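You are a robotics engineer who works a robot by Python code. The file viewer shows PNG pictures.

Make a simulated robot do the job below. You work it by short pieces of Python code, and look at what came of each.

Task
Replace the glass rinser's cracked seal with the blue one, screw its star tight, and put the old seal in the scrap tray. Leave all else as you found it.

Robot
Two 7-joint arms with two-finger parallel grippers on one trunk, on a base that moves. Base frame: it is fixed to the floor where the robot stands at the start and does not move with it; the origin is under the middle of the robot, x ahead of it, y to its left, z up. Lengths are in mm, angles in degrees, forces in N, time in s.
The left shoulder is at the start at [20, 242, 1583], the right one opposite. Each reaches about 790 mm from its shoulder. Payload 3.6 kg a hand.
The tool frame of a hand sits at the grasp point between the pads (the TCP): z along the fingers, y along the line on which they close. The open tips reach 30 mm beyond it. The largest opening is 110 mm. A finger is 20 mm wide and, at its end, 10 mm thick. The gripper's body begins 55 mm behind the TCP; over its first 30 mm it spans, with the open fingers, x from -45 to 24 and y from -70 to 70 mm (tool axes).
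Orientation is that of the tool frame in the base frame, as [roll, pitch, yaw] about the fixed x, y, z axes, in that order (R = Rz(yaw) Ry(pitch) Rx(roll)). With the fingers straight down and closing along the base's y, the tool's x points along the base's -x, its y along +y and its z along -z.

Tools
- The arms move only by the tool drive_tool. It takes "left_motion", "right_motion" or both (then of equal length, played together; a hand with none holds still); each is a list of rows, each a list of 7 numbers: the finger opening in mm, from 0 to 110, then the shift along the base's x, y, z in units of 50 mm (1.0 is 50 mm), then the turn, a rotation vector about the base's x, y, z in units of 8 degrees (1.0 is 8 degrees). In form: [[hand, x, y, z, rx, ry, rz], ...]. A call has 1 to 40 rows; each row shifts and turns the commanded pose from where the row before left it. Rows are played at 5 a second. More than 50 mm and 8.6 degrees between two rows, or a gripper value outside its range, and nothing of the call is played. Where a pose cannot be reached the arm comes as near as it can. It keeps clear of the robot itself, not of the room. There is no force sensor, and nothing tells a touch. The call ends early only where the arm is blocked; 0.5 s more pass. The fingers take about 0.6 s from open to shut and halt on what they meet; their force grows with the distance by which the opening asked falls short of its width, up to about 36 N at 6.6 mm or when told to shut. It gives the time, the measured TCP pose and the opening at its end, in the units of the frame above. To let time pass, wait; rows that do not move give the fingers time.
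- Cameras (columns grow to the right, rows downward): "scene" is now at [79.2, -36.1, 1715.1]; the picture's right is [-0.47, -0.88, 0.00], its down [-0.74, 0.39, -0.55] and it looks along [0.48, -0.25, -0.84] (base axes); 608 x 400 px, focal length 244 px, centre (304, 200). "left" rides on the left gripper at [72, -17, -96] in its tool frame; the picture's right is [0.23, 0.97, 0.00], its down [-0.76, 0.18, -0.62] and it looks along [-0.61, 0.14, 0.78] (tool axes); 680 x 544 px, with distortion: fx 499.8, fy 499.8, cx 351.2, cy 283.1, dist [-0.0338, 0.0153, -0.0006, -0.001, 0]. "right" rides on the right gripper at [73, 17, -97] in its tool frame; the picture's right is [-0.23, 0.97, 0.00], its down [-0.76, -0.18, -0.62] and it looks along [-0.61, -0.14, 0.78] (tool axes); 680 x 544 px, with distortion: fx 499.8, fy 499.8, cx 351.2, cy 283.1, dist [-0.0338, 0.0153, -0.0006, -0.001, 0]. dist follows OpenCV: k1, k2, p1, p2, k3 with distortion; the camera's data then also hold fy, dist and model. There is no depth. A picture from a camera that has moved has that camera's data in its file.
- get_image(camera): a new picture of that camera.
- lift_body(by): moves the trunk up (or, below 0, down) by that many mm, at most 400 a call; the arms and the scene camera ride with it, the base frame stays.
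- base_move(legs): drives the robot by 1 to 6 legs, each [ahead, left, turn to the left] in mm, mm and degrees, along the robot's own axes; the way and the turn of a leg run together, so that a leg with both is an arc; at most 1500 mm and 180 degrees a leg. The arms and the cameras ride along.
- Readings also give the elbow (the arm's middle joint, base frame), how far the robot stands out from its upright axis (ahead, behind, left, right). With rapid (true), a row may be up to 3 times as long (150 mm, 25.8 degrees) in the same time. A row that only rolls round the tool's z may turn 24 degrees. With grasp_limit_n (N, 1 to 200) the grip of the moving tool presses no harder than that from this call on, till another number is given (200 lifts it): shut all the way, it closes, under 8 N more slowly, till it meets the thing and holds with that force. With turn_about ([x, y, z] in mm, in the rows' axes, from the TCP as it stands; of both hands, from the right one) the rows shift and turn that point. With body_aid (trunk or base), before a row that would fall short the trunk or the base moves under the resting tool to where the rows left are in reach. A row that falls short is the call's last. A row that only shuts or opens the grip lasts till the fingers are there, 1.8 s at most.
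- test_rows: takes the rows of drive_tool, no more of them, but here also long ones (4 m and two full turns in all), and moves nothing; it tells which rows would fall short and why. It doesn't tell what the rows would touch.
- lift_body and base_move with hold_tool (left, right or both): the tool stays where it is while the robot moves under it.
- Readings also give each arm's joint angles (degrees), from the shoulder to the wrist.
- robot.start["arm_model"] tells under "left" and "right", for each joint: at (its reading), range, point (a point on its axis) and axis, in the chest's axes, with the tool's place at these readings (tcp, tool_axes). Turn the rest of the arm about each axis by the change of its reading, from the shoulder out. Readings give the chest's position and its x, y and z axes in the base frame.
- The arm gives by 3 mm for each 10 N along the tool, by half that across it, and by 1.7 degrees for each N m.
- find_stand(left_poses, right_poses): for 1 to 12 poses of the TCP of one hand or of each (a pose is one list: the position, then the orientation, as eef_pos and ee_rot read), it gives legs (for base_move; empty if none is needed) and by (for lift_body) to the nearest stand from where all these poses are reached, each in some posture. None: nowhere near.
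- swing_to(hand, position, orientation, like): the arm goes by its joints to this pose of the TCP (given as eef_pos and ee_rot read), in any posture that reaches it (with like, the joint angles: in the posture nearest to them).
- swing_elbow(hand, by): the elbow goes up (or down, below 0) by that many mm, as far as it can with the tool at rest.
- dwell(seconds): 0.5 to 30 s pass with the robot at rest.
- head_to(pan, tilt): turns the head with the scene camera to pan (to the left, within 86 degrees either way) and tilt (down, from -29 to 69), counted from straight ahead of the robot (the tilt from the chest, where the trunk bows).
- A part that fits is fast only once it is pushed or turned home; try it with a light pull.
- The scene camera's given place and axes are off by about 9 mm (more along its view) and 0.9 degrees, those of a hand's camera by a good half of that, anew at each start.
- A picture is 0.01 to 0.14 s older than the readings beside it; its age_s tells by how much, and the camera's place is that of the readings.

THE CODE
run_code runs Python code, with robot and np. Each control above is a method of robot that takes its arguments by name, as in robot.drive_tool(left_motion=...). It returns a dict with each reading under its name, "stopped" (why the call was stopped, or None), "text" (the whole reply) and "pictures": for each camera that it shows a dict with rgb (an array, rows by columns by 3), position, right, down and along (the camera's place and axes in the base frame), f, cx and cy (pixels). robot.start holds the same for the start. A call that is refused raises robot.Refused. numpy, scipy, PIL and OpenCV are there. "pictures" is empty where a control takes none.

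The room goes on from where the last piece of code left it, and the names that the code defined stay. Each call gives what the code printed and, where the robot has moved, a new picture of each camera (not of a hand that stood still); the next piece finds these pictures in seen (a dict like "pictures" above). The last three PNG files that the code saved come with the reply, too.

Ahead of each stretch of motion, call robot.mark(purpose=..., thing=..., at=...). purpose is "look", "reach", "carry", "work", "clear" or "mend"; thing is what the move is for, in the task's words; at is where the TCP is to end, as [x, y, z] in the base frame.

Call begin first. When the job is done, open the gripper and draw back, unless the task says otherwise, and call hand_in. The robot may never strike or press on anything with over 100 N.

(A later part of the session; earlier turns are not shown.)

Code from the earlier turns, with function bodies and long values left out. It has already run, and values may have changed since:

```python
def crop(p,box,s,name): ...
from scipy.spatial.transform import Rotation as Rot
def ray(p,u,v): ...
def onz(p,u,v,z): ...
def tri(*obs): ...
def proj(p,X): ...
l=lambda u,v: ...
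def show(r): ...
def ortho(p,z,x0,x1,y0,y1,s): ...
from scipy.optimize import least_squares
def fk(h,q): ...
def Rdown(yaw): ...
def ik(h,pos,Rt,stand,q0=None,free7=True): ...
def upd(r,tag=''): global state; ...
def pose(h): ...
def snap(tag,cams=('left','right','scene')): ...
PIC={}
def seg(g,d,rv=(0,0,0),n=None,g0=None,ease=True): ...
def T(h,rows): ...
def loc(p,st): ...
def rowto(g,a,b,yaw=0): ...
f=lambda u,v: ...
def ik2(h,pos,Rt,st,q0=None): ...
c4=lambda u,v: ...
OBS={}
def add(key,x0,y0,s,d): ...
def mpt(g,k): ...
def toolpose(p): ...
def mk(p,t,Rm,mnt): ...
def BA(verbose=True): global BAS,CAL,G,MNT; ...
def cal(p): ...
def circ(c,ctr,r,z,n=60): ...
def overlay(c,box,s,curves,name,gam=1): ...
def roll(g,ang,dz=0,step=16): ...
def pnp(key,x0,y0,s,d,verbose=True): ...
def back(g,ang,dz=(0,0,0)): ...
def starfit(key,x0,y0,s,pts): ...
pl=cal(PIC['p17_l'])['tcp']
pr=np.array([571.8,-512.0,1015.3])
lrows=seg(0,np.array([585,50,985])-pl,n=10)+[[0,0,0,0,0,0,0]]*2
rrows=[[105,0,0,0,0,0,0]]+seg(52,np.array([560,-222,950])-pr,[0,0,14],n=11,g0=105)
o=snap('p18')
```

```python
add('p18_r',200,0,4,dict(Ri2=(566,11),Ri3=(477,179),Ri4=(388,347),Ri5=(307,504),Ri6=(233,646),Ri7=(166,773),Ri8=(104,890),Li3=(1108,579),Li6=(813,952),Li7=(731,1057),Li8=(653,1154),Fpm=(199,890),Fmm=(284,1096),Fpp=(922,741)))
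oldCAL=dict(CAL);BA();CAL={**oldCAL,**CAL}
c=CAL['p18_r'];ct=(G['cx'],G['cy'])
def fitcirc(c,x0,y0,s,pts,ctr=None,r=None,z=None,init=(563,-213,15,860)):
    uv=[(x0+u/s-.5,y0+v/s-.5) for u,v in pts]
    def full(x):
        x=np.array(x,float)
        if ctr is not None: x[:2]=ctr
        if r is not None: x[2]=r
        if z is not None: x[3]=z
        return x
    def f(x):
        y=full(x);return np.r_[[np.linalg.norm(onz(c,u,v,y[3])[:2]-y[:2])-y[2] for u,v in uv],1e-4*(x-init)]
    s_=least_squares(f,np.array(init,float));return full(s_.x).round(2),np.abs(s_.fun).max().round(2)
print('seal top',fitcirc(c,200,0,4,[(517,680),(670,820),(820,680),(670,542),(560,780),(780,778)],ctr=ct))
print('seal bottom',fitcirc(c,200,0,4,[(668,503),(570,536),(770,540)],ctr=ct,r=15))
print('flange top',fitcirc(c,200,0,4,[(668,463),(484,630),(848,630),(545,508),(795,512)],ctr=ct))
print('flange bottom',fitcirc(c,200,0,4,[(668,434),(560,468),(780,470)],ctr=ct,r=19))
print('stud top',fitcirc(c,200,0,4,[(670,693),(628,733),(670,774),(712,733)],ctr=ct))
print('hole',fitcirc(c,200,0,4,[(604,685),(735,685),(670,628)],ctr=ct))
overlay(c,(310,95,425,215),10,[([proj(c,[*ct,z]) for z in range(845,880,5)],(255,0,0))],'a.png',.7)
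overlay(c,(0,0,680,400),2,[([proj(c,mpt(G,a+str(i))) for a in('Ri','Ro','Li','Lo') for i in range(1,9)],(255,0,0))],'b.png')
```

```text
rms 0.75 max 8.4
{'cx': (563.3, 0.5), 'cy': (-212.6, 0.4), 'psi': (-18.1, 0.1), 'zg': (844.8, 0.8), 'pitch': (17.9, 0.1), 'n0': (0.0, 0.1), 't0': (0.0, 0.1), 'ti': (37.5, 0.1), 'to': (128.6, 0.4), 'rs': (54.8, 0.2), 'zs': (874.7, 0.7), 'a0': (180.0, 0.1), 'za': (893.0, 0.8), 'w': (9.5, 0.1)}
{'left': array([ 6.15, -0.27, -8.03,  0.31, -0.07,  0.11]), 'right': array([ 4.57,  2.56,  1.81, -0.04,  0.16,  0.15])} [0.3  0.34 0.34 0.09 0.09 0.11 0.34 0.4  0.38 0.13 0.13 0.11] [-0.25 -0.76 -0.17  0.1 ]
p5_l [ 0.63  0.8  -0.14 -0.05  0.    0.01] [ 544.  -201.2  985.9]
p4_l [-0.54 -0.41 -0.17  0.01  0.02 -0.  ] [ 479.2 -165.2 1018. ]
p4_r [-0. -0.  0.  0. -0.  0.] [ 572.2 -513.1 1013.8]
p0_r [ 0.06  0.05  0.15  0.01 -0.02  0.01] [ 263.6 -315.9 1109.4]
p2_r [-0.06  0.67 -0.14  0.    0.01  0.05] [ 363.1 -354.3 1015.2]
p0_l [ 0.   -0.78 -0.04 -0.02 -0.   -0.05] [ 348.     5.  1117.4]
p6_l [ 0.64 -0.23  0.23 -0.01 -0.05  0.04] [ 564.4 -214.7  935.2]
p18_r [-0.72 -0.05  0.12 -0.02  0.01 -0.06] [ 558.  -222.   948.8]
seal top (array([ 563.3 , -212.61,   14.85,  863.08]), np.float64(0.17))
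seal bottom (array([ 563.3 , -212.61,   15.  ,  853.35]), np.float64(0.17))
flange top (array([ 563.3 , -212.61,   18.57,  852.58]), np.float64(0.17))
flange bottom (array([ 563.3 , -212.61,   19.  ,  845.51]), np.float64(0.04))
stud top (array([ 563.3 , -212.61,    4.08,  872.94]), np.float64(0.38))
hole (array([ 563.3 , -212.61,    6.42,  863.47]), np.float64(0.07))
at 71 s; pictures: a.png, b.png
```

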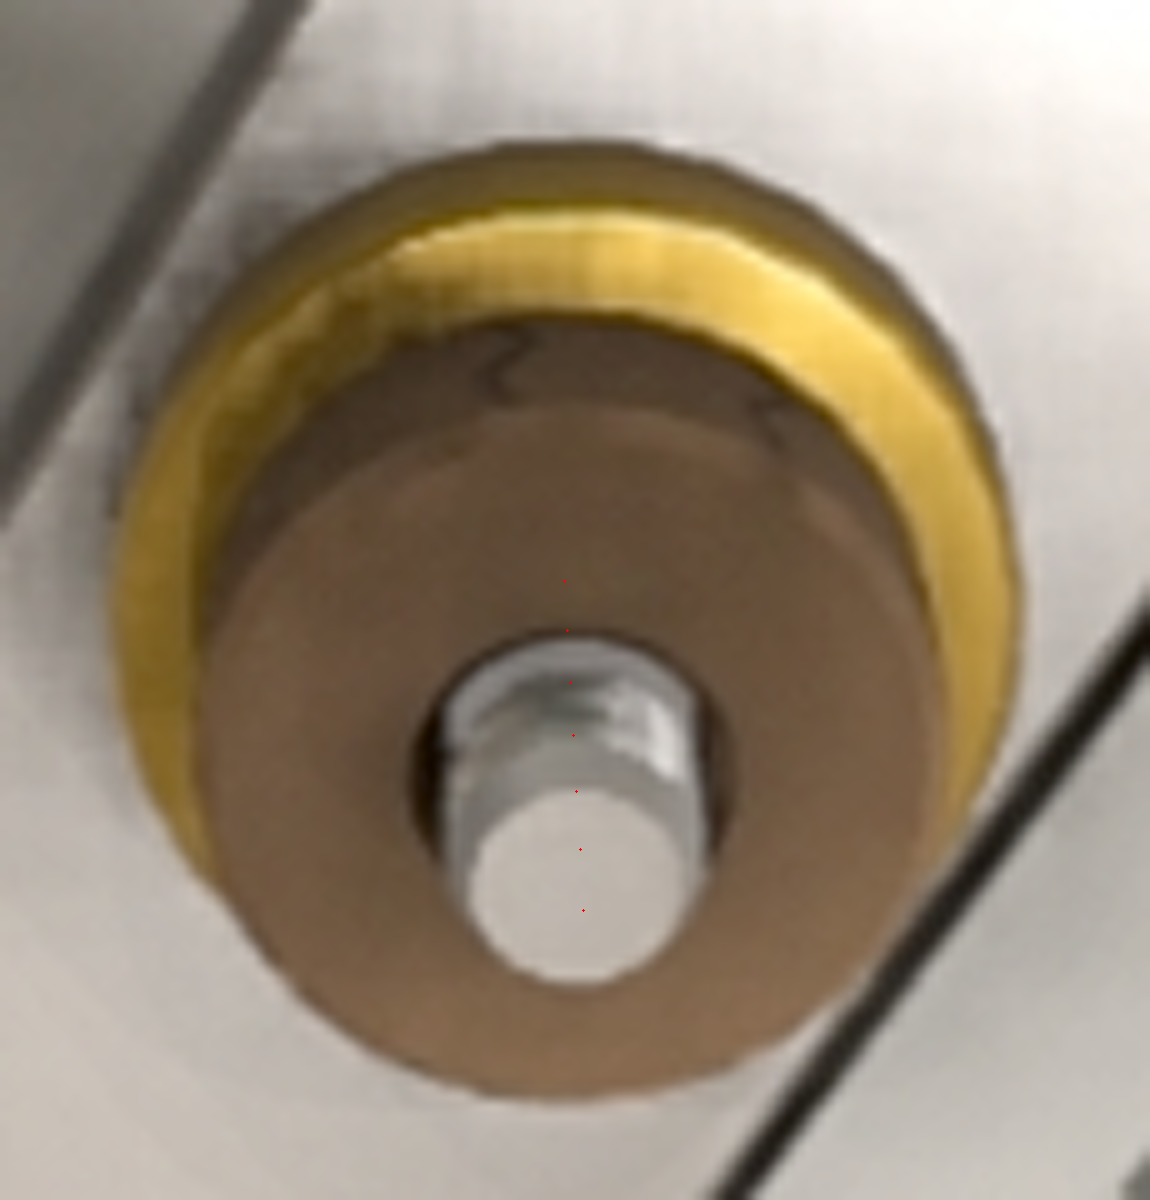

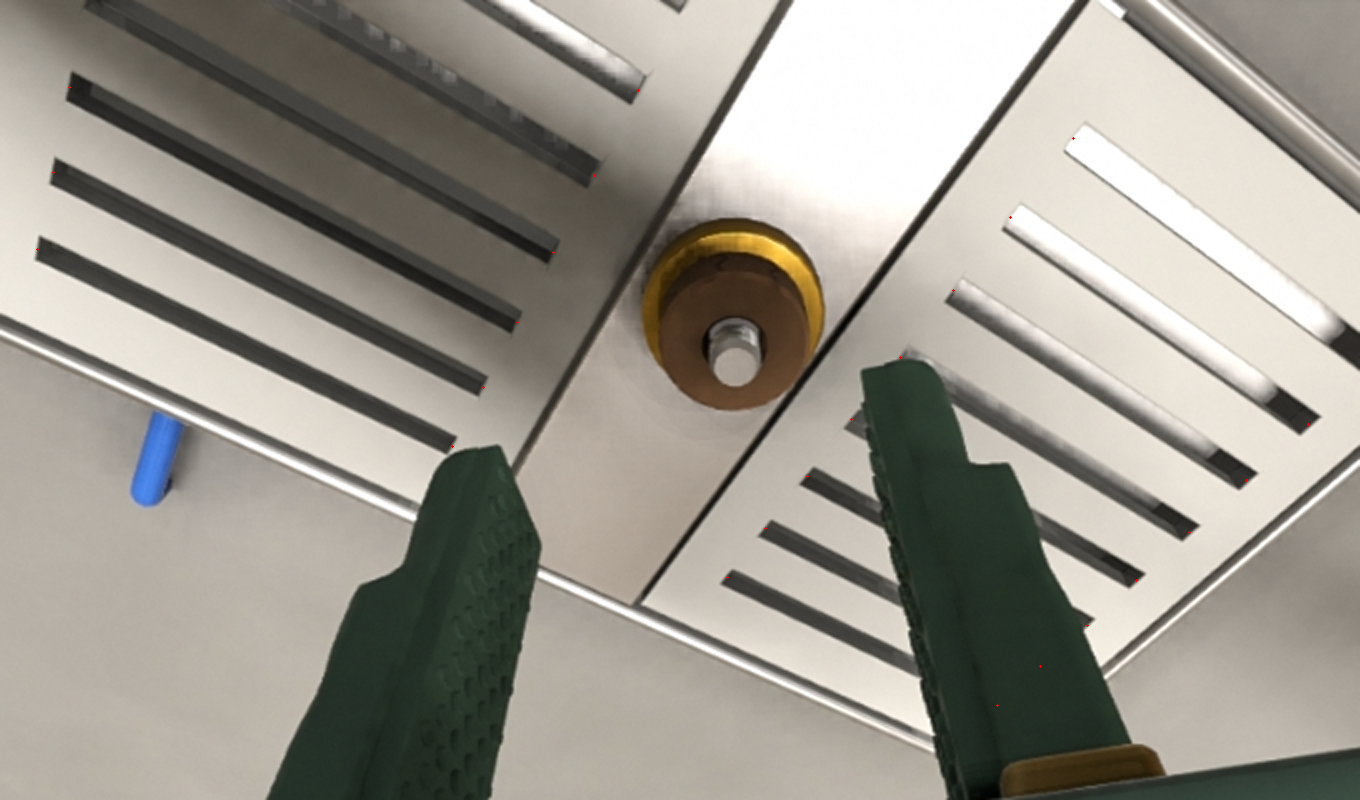

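```python
for k in ['p18_r']:
    print({n:(proj(CAL[k],mpt(G,n))-uv).round(1).tolist() for n,uv in OBS[k].items() if n[0]!='F'})
AX=np.array([563.2,-212.7])
d=np.array([*AX,885.5])-CAL['p18_r']['tcp'];print(d)
rows=seg(48,[d[0],d[1],-28],n=2)+[[46,0,0,z/50,0,0,0] for z in(-16,-12,d[2]+56)]
upd(robot.drive_tool(right_motion=rows));o=snap('p19',('right',))
c=cal(o['right']);print(c['tcp'])
overlay(c,(200,60,500,360),4,[(circ(c,AX,15,863),(255,0,0)),([proj(c,mpt(G,a+str(i))) for a in('Ri','Li') for i in range(1,9)],(255,0,0))],'a.png')
```

```text
{'Ri2': [2.2, -4.2], 'Ri3': [-0.1, 0.4], 'Ri4': [-0.1, 0.6], 'Ri5': [-0.0, -0.1], 'Ri6': [0.0, -0.4], 'Ri7': [-0.1, 0.2], 'Ri8': [-0.1, 0.6], 'Li3': [-0.6, 0.4], 'Li6': [0.0, -0.2], 'Li7': [-0.2, -0.2], 'Li8': [0.0, -0.1]}
[  5.20373713   9.34891792 -63.34708257]
 t 72.9 stopped None
  left [588.1, 49.7, 987.1] [180.0, -0.1, -102.7] gap 28.3 q [96.9, 31.5, -118.6, 87.2, 115.6, -74.6, 139.5] el [376.0, 200.9, 1303.0]
  right [565.0, -212.2, 885.7] [180.0, 0.0, -153.6] gap 46.4 q [23.7, -4.6, -29.0, 87.0, 135.1, 135.8, 145.6] el [356.4, -405.5, 1019.0]
[ 564.27771315 -212.48845807  885.27899242]
at 73 s; pictures: scene, right, a.png
```

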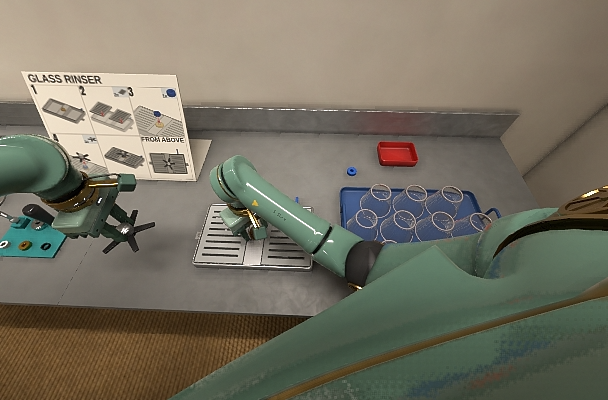

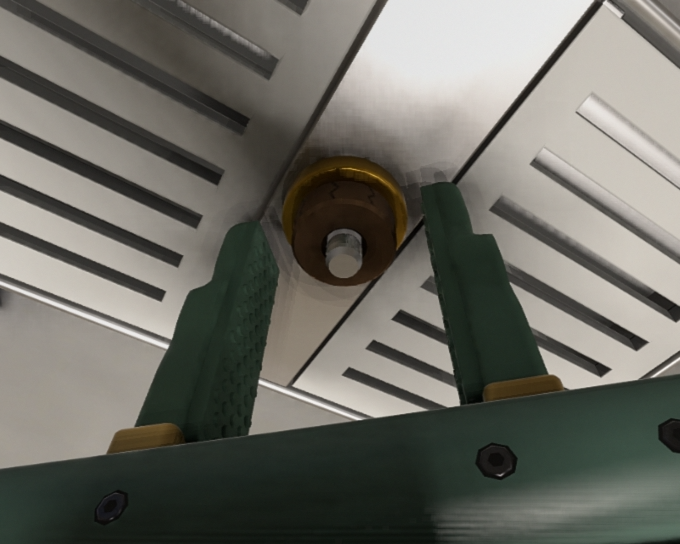

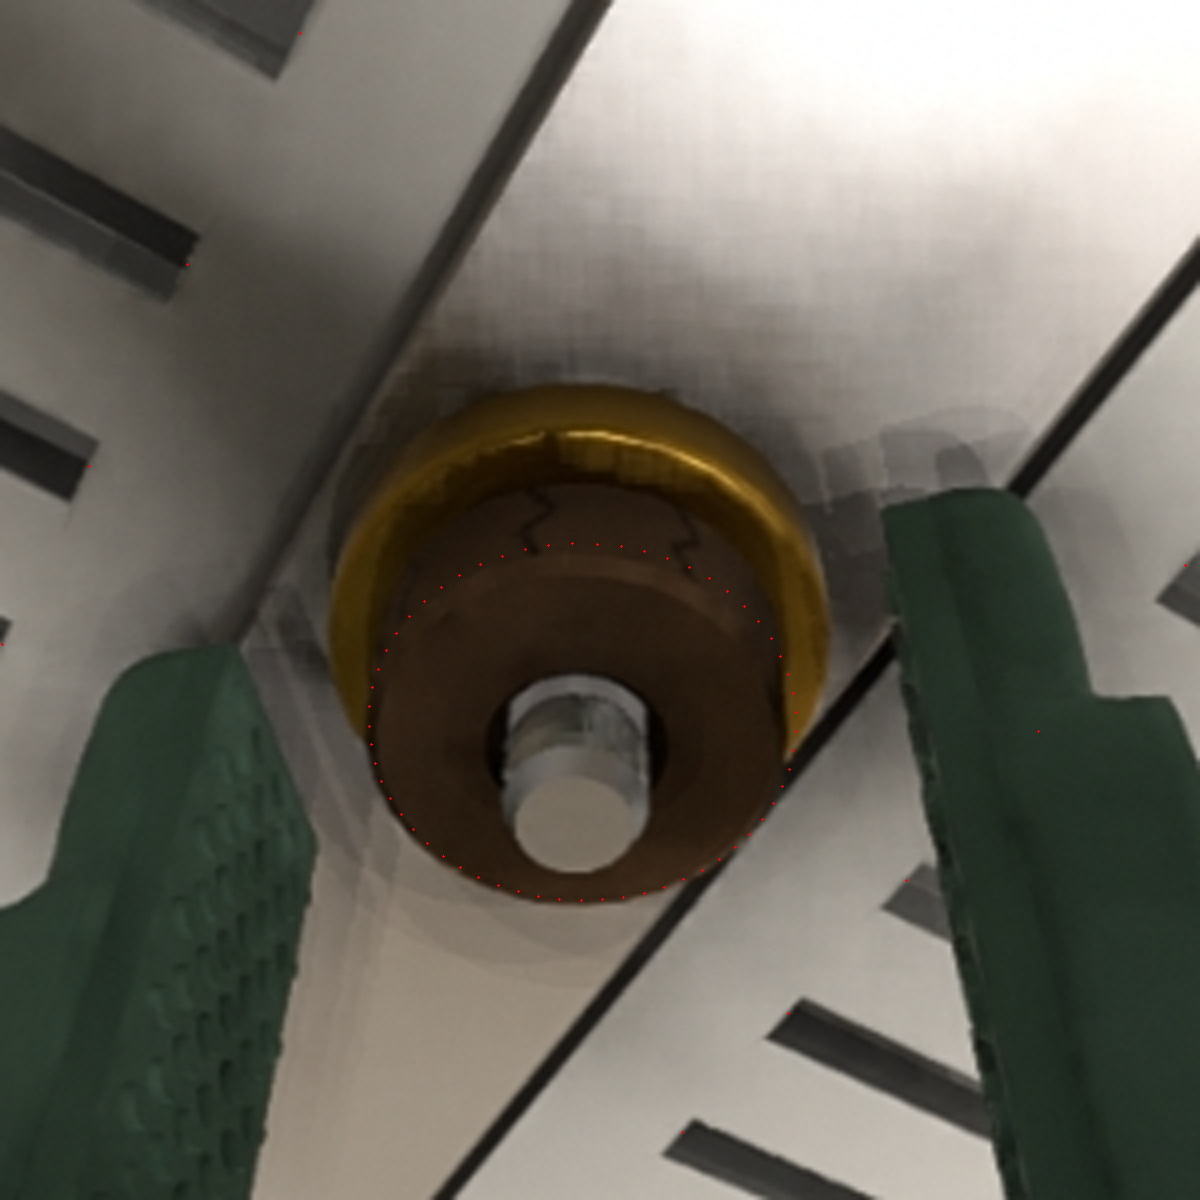

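```python
del OBS['p18_r']['Ri2']
oldCAL=dict(CAL);BA();CAL={**oldCAL,**CAL}
robot.mark(purpose='carry',thing='cracked seal',at=[722,-700,872])
upd(robot.drive_tool(right_motion=[[0,0,0,0,0,0,0]]+[[0,0,0,z/50,0,0,0] for z in(4,8,12,14)],grasp_limit_n=16));o=snap('p20',('right','scene'))
crop(o['right'],(200,60,500,360),4,'a.png');crop(PIC['p18_s'],(330,125,470,225),9,'b.png')
c=CAL['p4_r']
for z in(828,830,832):
    print('blue',fitcirc(c,270,235,12,[(183,505),(435,712),(688,510),(435,308),(255,650),(615,650)],z=z,init=(700,-530,15,830)))
print('blue r15',fitcirc(c,270,235,12,[(183,505),(435,712),(688,510),(435,308),(255,650),(615,650)],r=15,init=(700,-530,15,830)))
print('lug',tri((CAL['p0_r'],357.5,306.5),(CAL['p2_r'],380,283.5)))
```

```text
rms 0.53 max 2.7
{'cx': (563.2, 0.4), 'cy': (-212.6, 0.4), 'psi': (-18.1, 0.1), 'zg': (845.1, 0.8), 'pitch': (17.9, 0.1), 'n0': (0.0, 0.1), 't0': (0.0, 0.1), 'ti': (37.5, 0.1), 'to': (128.6, 0.4), 'rs': (54.8, 0.2), 'zs': (874.9, 0.7), 'a0': (180.0, 0.1), 'za': (893.2, 0.8), 'w': (9.5, 0.1)}
{'left': array([ 6.19, -0.27, -8.05,  0.3 , -0.09,  0.12]), 'right': array([ 4.65,  2.41,  1.9 , -0.08,  0.12,  0.12])} [0.3  0.34 0.34 0.09 0.09 0.1  0.34 0.4  0.37 0.13 0.13 0.11] [-0.16 -0.61 -0.18  0.08]
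p5_l [ 0.55  0.78 -0.06 -0.04  0.    0.  ] [ 543.9 -201.2  986. ]
p4_l [-0.54 -0.38 -0.13  0.01  0.02 -0.01] [ 479.2 -165.1 1018. ]
p4_r [ 0. -0. -0.  0.  0.  0.] [ 572.2 -513.1 1013.8]
p0_r [ 0.02 -0.01  0.12  0.01 -0.02  0.  ] [ 263.5 -315.9 1109.4]
p2_r [-0.06  0.71 -0.12  0.    0.01  0.04] [ 363.  -354.3 1015.3]
p0_l [ 0.03 -0.72 -0.04 -0.02 -0.   -0.04] [ 348.1    5.1 1117.4]
p6_l [ 0.56 -0.17  0.33 -0.01 -0.05  0.04] [ 564.3 -214.7  935.3]
p18_r [-0.56 -0.13 -0.1  -0.01  0.01 -0.04] [ 558.2 -222.1  948.6]
 t 76.0 stopped None
  left [588.2, 49.6, 987.1] [180.0, -0.1, -102.7] gap 28.3 q [96.9, 31.5, -118.6, 87.2, 115.6, -74.6, 139.5] el [376.0, 200.9, 1303.0]
  right [564.6, -211.0, 923.7] [180.0, -0.2, -153.5] gap 28.9 q [28.1, -1.3, -33.3, 92.1, 132.3, 149.0, 141.4] el [377.5, -414.3, 1027.0]
blue (array([ 709.11, -545.45,   14.99,  828.  ]), np.float64(0.34))
blue (array([ 707.57, -545.2 ,   14.89,  830.  ]), np.float64(0.34))
blue (array([ 706.03, -544.95,   14.78,  832.  ]), np.float64(0.33))
blue r15 (array([ 500.27, -497.43,   15.  , 1108.8 ]), np.float64(0.03))
lug (array([ 516.8, -366.5,  817.5]), [0.3, 0.3])
at 76 s; pictures: scene, right, a.png, b.png
```

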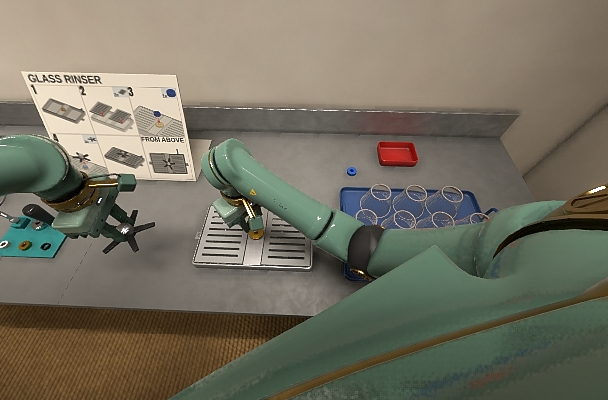

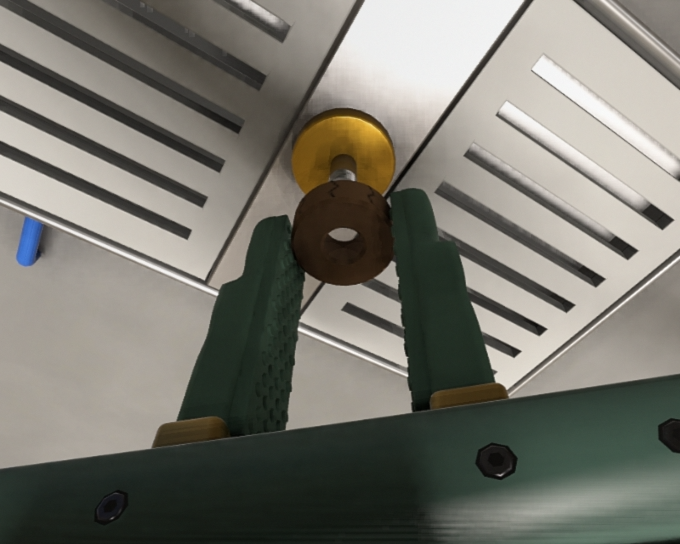

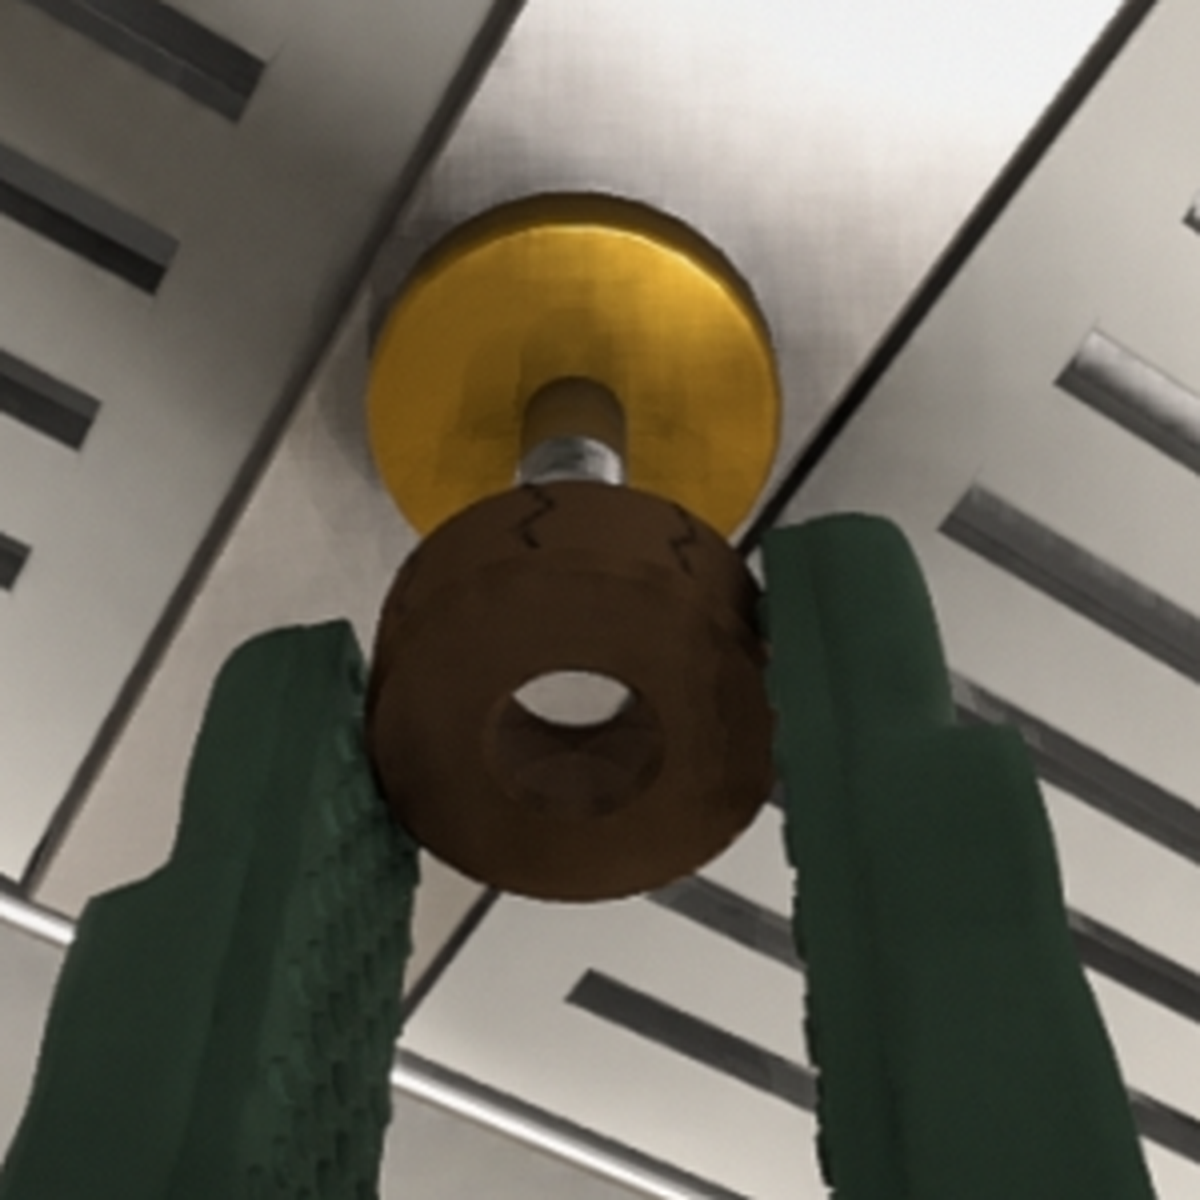

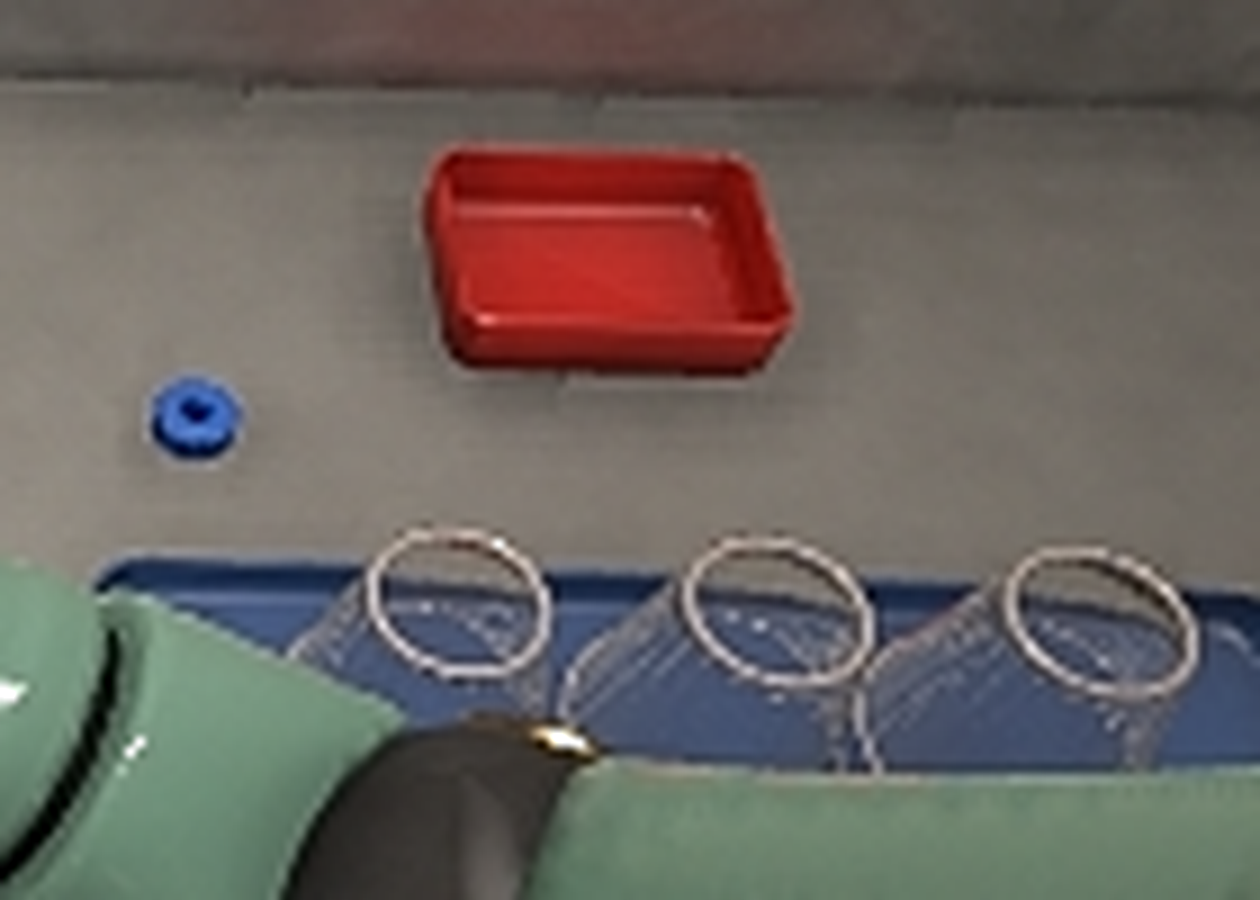

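```python
Sx=PIC['p18_s'];f=lambda u,v:(330+u/9-.5,125+v/9-.5)
off=np.array([711.4,-545.8,825])-onz(Sx,*f(197,408),825);print('off',off)
for z in(840,845,850):
    cs=[onz(Sx,*f(*uv),z)+off for uv in[(420,148),(750,152),(803,328),(462,320)]];print(z,np.round(cs).tolist(),np.mean(cs,0).round())
print('foot',[(onz(Sx,*f(*uv),815)+off).round() for uv in[(447,368),(765,374)]])
c=CAL['p4_r']
print('tray right cam: foot',onz(c,10,235,815).round(),onz(c,120,259,815).round())
print('glass top',tri((c,231,114),(CAL['p0_r'],745/4,180+966/4)),tri((Sx,*f(458,603)),(c,231,114)))
p=cal(PIC['p20_r'])['tcp'];print(p)
for yaw in(0,-25,-45):
    a=np.array([690,-500,965]);b=np.array([724,-708,935]);e=np.array([724,-708,858])
    T('right',[rowto(0,p,a,yaw/2),rowto(0,a,b,yaw/2),rowto(0,b,e)])
```

```text
off [ 0.31513726 -5.4997455   0.        ]
840 [[799.0, -669.0, 840.0], [763.0, -790.0, 840.0], [677.0, -764.0, 840.0], [713.0, -647.0, 840.0]] [ 738. -717.  840.]
845 [[794.0, -666.0, 845.0], [759.0, -786.0, 845.0], [674.0, -759.0, 845.0], [710.0, -643.0, 845.0]] [ 734. -714.  845.]
850 [[790.0, -662.0, 850.0], [755.0, -781.0, 850.0], [670.0, -755.0, 850.0], [706.0, -640.0, 850.0]] [ 730. -710.  850.]
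foot [array([ 712., -647.,  815.]), array([ 678., -759.,  815.])]
tray right cam: foot [ 678. -752.  815.] [ 700. -680.  815.]
glass top (array([ 571.2, -564. ,  887.2]), [0.9, 0.9]) (array([ 576. , -566.4,  876.2]), [1.8, 1.8])
[ 564.17490642 -210.78993412  924.40169814]
right every row is in reach
right every row is in reach
right every row is in reach
at 76 s; pictures: scene
```

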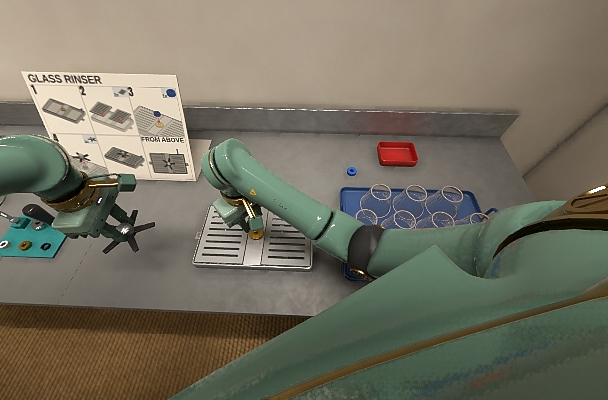

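```python
from scipy.interpolate import CubicSpline
def path(g,pts,rv=(0,0,0),step=35,g0=None,n=None):
    pts=np.array(pts,float);s=np.r_[0,np.cumsum(np.linalg.norm(np.diff(pts,axis=0),axis=1))]
    cs=CubicSpline(s,pts,bc_type='natural') if len(pts)>2 else (lambda x:pts[0]+np.outer(x/s[-1],pts[1]-pts[0]))
    n=n or int(max(np.ceil(s[-1]/step),np.ceil(np.linalg.norm(rv)/7.5)))+1
    w=np.ones(n);w[0]=w[-1]=.5;c=np.r_[0,np.cumsum(w)]/w.sum();X=cs(c*s[-1])
    return [[float(g if g0 is None else g0+(g-g0)*c[i+1]),*((X[i+1]-X[i])/50),*(np.array(rv)*(c[i+1]-c[i])/8)] for i in range(n)]
rows=path(0,[p,[610,-310,955],[700,-530,960],[730,-708,900]],rv=[0,0,-15],step=40)
T('right',rows+[[0,0,0,-48/50,0,0,0]])
upd(robot.drive_tool(right_motion=rows));o=snap('p21',('right','scene'))
```

```text
right right hand would fall short: row 16 (row 16: the arm is stretched; short by 10.0 mm and 0.0 degrees; the last pose is in reach with the trunk moved by -100.0 mm; with body_aid the robot looks for a place from which the rows are in reach)
 t 79.5 stopped None
  left [588.2, 49.6, 987.1] [180.0, -0.1, -102.7] gap 28.3 q [96.8, 31.5, -118.6, 87.1, 115.6, -74.5, 139.4] el [376.5, 199.8, 1306.9]
  right [731.9, -707.9, 899.3] [179.9, 0.0, -168.6] gap 28.9 q [49.9, 27.9, 30.1, 34.7, 142.1, 105.1, 108.1] el [477.4, -582.1, 1136.1]
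at 79 s; pictures: scene, right
```

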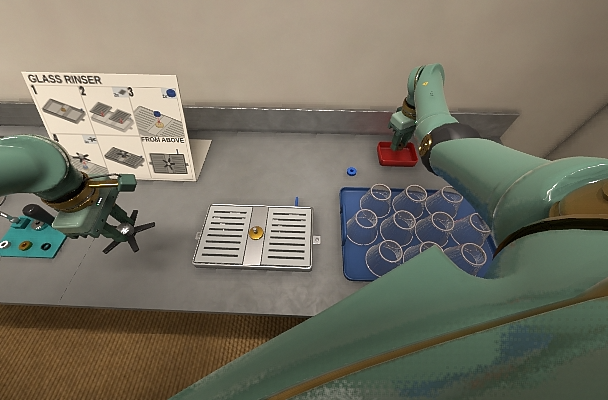

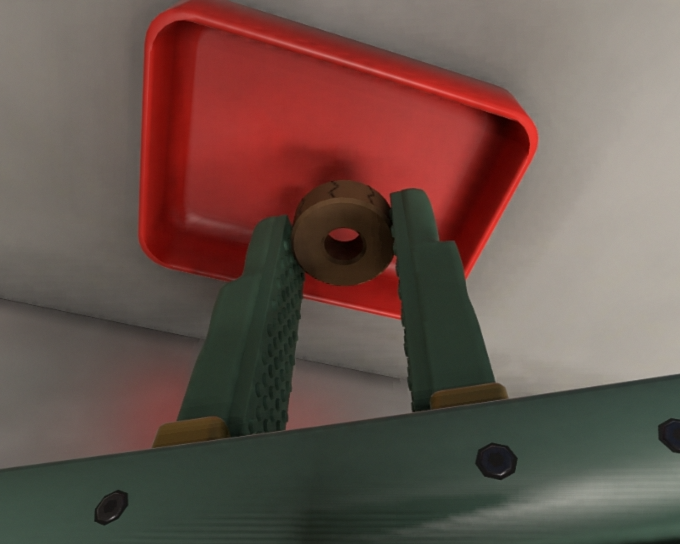

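```python
c=cal(PIC['p21_r']);p=c['tcp'];print(p)
print([onz(c,*uv,842).round() for uv in[(146,25),(146,262),(537,135),(350,55),(143,150),(500,205),(350,307)]])
print('floor edge',[onz(c,*uv,817).round() for uv in[(200,28),(188,215),(497,122)]])
tilt=10*np.array([-.38,-.92,0])
rows=path(0,[p,[726,-705,854.5]],rv=tilt,n=4)
T('right',rows)
upd(robot.drive_tool(right_motion=rows));o=snap('p22',('right',))
```

```text
[ 731.29615503 -707.88460758  899.27053969]
[array([ 679., -761.,  842.]), array([ 760., -784.,  842.]), array([ 715., -647.,  842.]), array([ 689., -705.,  842.]), array([ 716., -773.,  842.]), array([ 740., -655.,  842.]), array([ 785., -708.,  842.])]
floor edge [array([ 685., -753.,  817.]), array([ 755., -773.,  817.]), array([ 720., -653.,  817.])]
right every row is in reach
 t 80.8 stopped None
  left [588.1, 49.4, 987.2] [180.0, -0.1, -102.7] gap 28.3 q [96.8, 31.5, -118.6, 87.1, 115.6, -74.6, 139.5] el [376.5, 199.8, 1306.9]
  right [723.8, -708.6, 857.6] [-174.4, 8.2, -168.4] gap 28.9 q [40.2, 20.2, 40.8, 47.6, 143.4, 93.0, 109.7] el [447.1, -553.3, 1084.8]
at 81 s; pictures: scene, right
```

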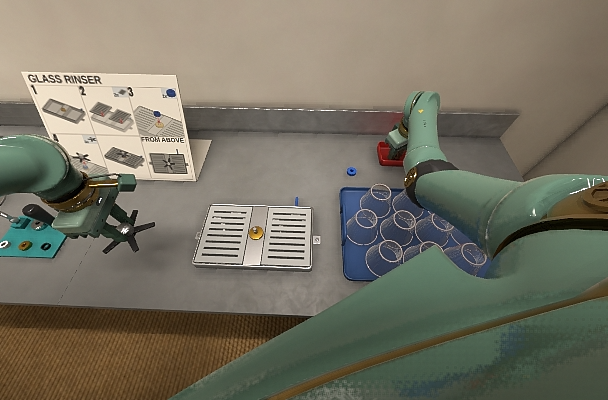

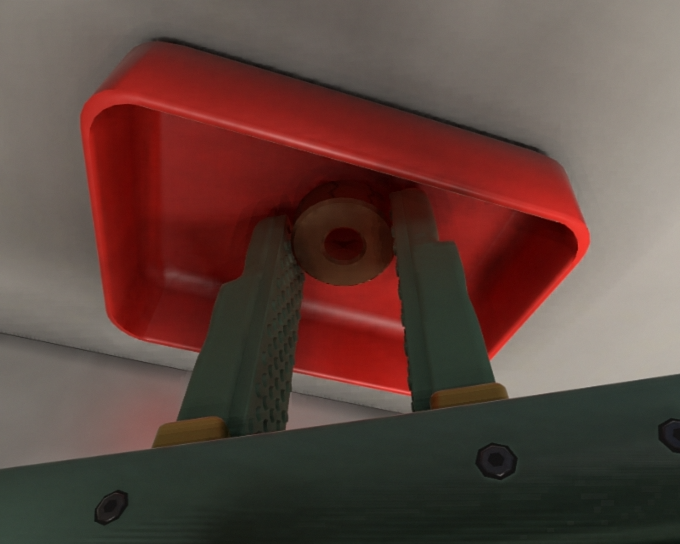

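```python
print(cal(PIC['p22_r'])['tcp'])
robot.mark(purpose='clear',thing='cracked seal',at=[724,-700,900])
upd(robot.drive_tool(right_motion=[[46,0,0,0,0,0,0]]*2))
p=np.array([726,-705,854.5])
rv=(Rot.from_rotvec(np.radians([0,0,15]))*Rot.from_rotvec(np.radians(-tilt))).as_rotvec(degrees=True)
rows=path(52,[p,[723,-700,890],[716,-630,915],[710,-547,893]],rv=rv,step=30,g0=46)
robot.mark(purpose='reach',thing='blue seal',at=[711,-546,848])
T('right',rows+[[50,0,0,-46/50,0,0,0]])
upd(robot.drive_tool(right_motion=rows));o=snap('p23',('right','scene'))
crop(o['right'],(270,90,420,240),8,'a.png');crop(o['scene'],(330,125,470,225),9,'b.png')
```

```text
[ 723.95853799 -707.28413657  857.11026985]
 t 81.8 stopped None
  left [588.1, 49.5, 987.1] [180.0, -0.1, -102.7] gap 28.3 q [96.8, 31.5, -118.6, 87.1, 115.6, -74.6, 139.4] el [376.5, 199.8, 1306.9]
  right [723.8, -708.1, 858.0] [-174.4, 8.2, -168.4] gap 45.9 q [40.1, 20.1, 40.7, 47.8, 143.3, 93.2, 109.7] el [447.1, -553.3, 1084.8]
right every row is in reach
 t 83.7 stopped None
  left [588.1, 49.6, 987.1] [180.0, -0.1, -102.7] gap 28.3 q [96.9, 31.5, -118.6, 87.2, 115.6, -74.6, 139.5] el [376.6, 199.8, 1303.7]
  right [708.9, -547.6, 893.7] [180.0, -0.1, -153.7] gap 50.9 q [34.6, 10.3, 20.2, 69.0, 133.0, 126.9, 98.2] el [425.5, -495.4, 1051.9]
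at 84 s; pictures: scene, right, a.png, b.png
```

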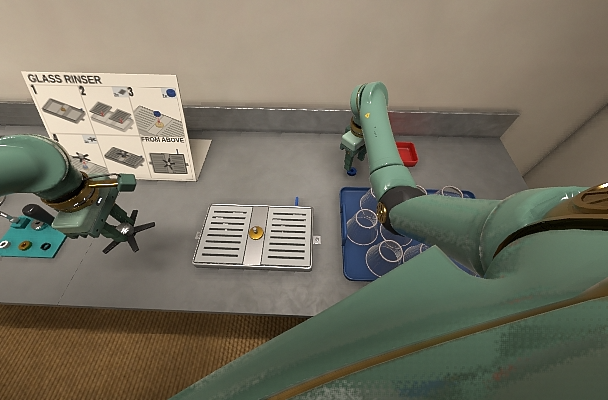

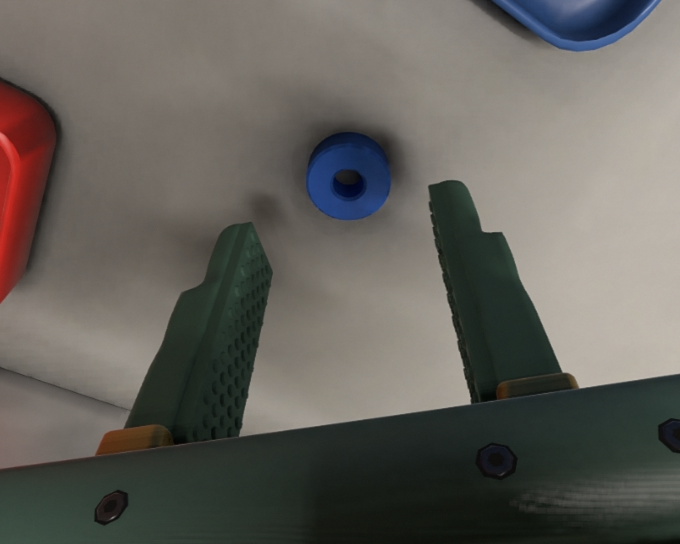

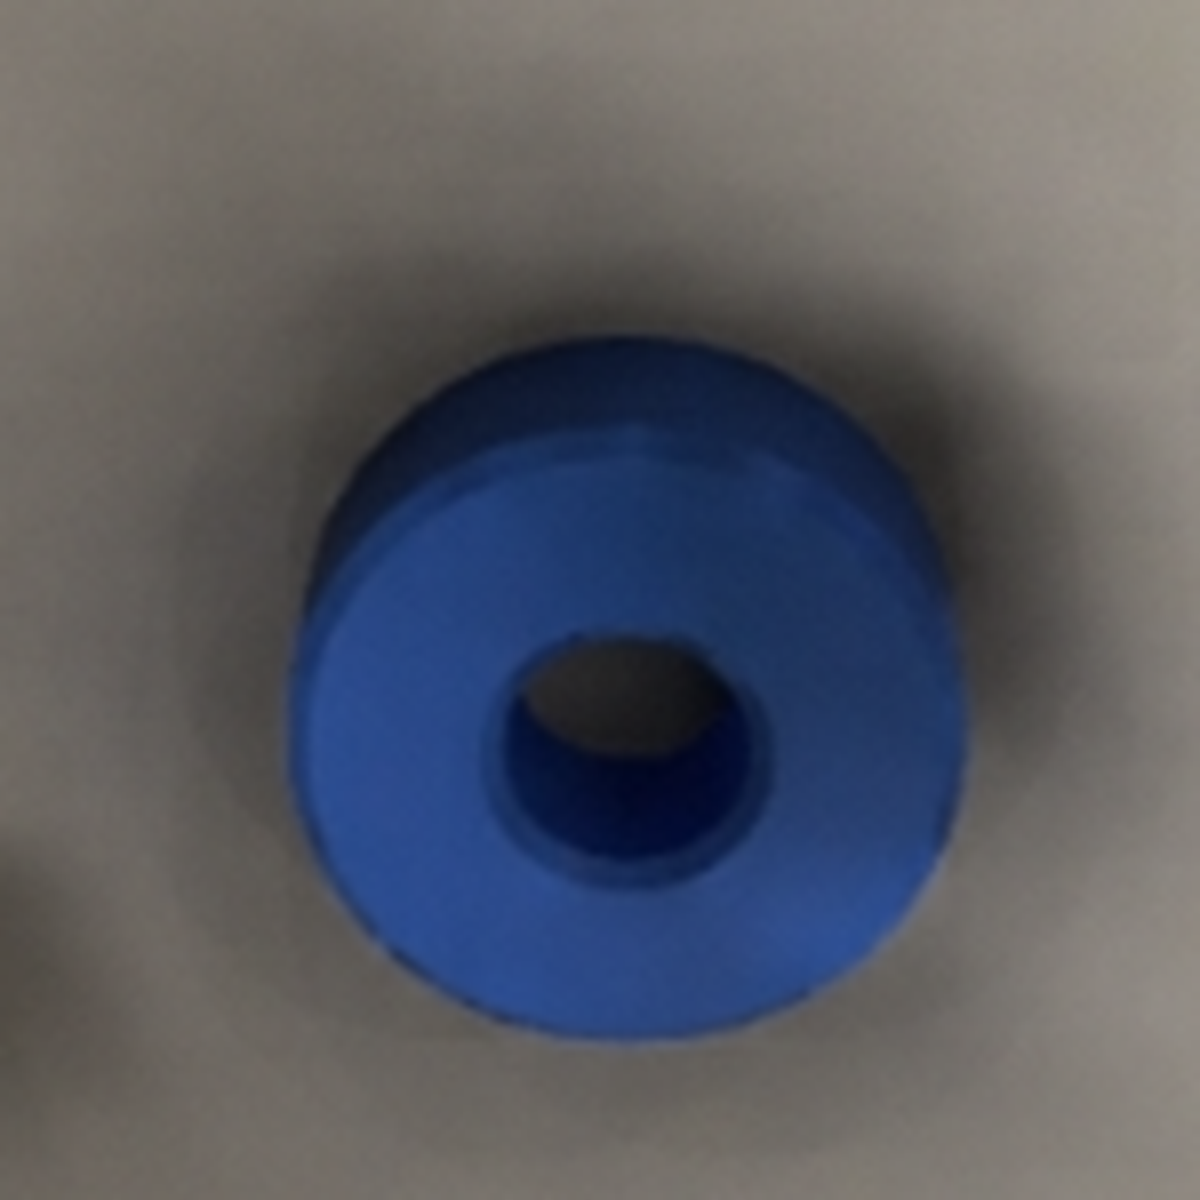

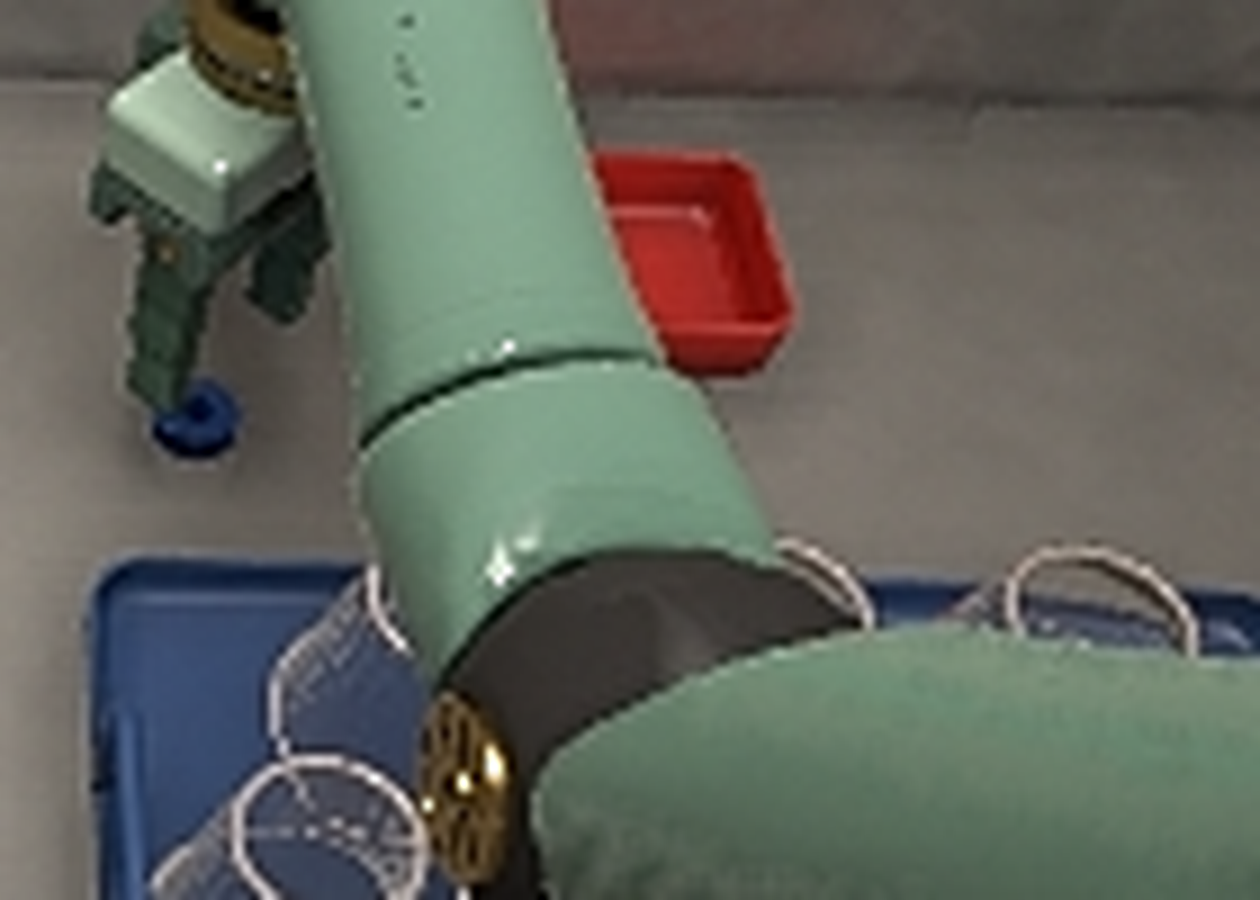

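```python
c=cal(PIC['p23_r']);print(c['tcp'])
pts=[(287,735),(968,745),(628,1044),(630,424),(400,965),(850,970),(400,510),(860,520)]
for z in(822,824,826,828,830): print(fitcirc(c,270,90,8,pts,z=z,init=(710,-546,15,825)))
print(tri((c,270+628/8-.5,90+755/8-.5),(CAL['p4_r'],270+434/12-.5,235+516/12-.5)))
# same measure on the old seal in the grip, for its radius
c2=CAL['p18_r'];print('old',fitcirc(c2,310,95,10,[(197,740),(948,745),(570,1102),(570,402),(320,1010),(830,1005)],ctr=AX))
```

```text
[ 708.87603638 -546.65136268  893.47940208]
(array([ 714.24, -544.7 ,   15.56,  822.  ]), np.float64(0.22))
(array([ 713.24, -544.92,   15.38,  824.  ]), np.float64(0.22))
(array([ 712.24, -545.14,   15.19,  826.  ]), np.float64(0.22))
(array([ 711.24, -545.36,   15.  ,  828.  ]), np.float64(0.21))
(array([ 710.24, -545.58,   14.82,  830.  ]), np.float64(0.21))
(array([ 712.7, -545.4,  824.3]), [0.7, 0.7])
old (array([ 563.2 , -212.7 ,   14.75,  863.29]), np.float64(0.18))
at 84 s; pictures: none, as the robot has not moved
```

```python
a=np.radians(G['psi']);nn=np.array([np.cos(a),np.sin(a),0]);tt=np.array([-np.sin(a),np.cos(a),0]);C0=np.array([G['cx'],G['cy'],0])
def onpl(c,u,v,N,d):
    o,r=ray(c,u,v);X=o+r*(d-(o-C0)@N)/(r@N);return np.array([(X-C0)@nn,(X-C0)@tt,X[2]]).round(1)
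print('lug screw',onpl(CAL['p0_r'],340+72/4-.5,220+350/4-.5,nn,0),onpl(CAL['p2_r'],340+162/4-.5,160+497/4-.5,nn,0),onpl(CAL['p0_l'],939/4-.5,70+873/4-.5,nn,0))
print('lug corners',[onpl(CAL['p2_r'],340+u/4-.5,160+v/4-.5,nn,s) for u,v,s in[(117,438,-11),(107,536,11)]])
# front rim and foot
c=CAL['p2_r']
for u,v in[(600,146),(600,172),(600,190)]:
    X=onz(c,340+u/4-.5,160+v/4-.5,845);print('rim',(X-C0)@nn)
for n in(-92,-93,-94,-95):
    print(n,'foot',onpl(c,340+600/4-.5,160+75/4-.5,nn,n),onpl(CAL['p0_r'],340+500/4-.5,220+73/4-.5,nn,n),onpl(CAL['p0_l'],850/4-.5,70+497/4-.5,nn,n))
c5=CAL['p5_l'];print('outer rims from above',[(onz(c5,u,v,843)-C0)@nn for u,v in[(206,20),(221,150),(600,30),(550,180)]])
print('tray corner',tri((cal(PIC['p23_r']),577,45),(CAL['p4_r'],387,205)))
crop(PIC['p4_r'],(480,0,680,220),5,'a.png');crop(PIC['p18_r'],(40,190,120,270),10,'b.png');crop(PIC['p5_l'],(520,230,600,310),10,'c.png')
```

```text
lug screw [   0.  -161.3  822.2] [   0.  -161.2  822.8] [  0.  161.3 822.7]
lug corners [array([ -11. , -170.6,  820.4]), array([  11. , -170.2,  821.7])]
rim -89.49218269616017
rim -85.17897673213098
rim -82.14713238644546
-92 foot [ -92.  -103.7  826.1] [-92.  -72.  822.7] [-92.  101.5 824.6]
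-93 foot [ -93.  -104.4  828.2] [-93.  -72.5 824.3] [-93.  101.5 826.2]
-94 foot [ -94.  -105.2  830.4] [-94.  -73.  825.8] [-94.  101.5 827.8]
-95 foot [ -95.  -105.9  832.5] [-95.  -73.6 827.4] [-95.  101.5 829.4]
outer rims from above [np.float64(-89.72417099268968), np.float64(-89.18315506288782), np.float64(88.73899305277799), np.float64(88.45995516507585)]
tray corner (array([ 650.6, -489.4,  830.1]), [0.0, 0.0])
at 84 s; pictures: a.png, b.png, c.png
```

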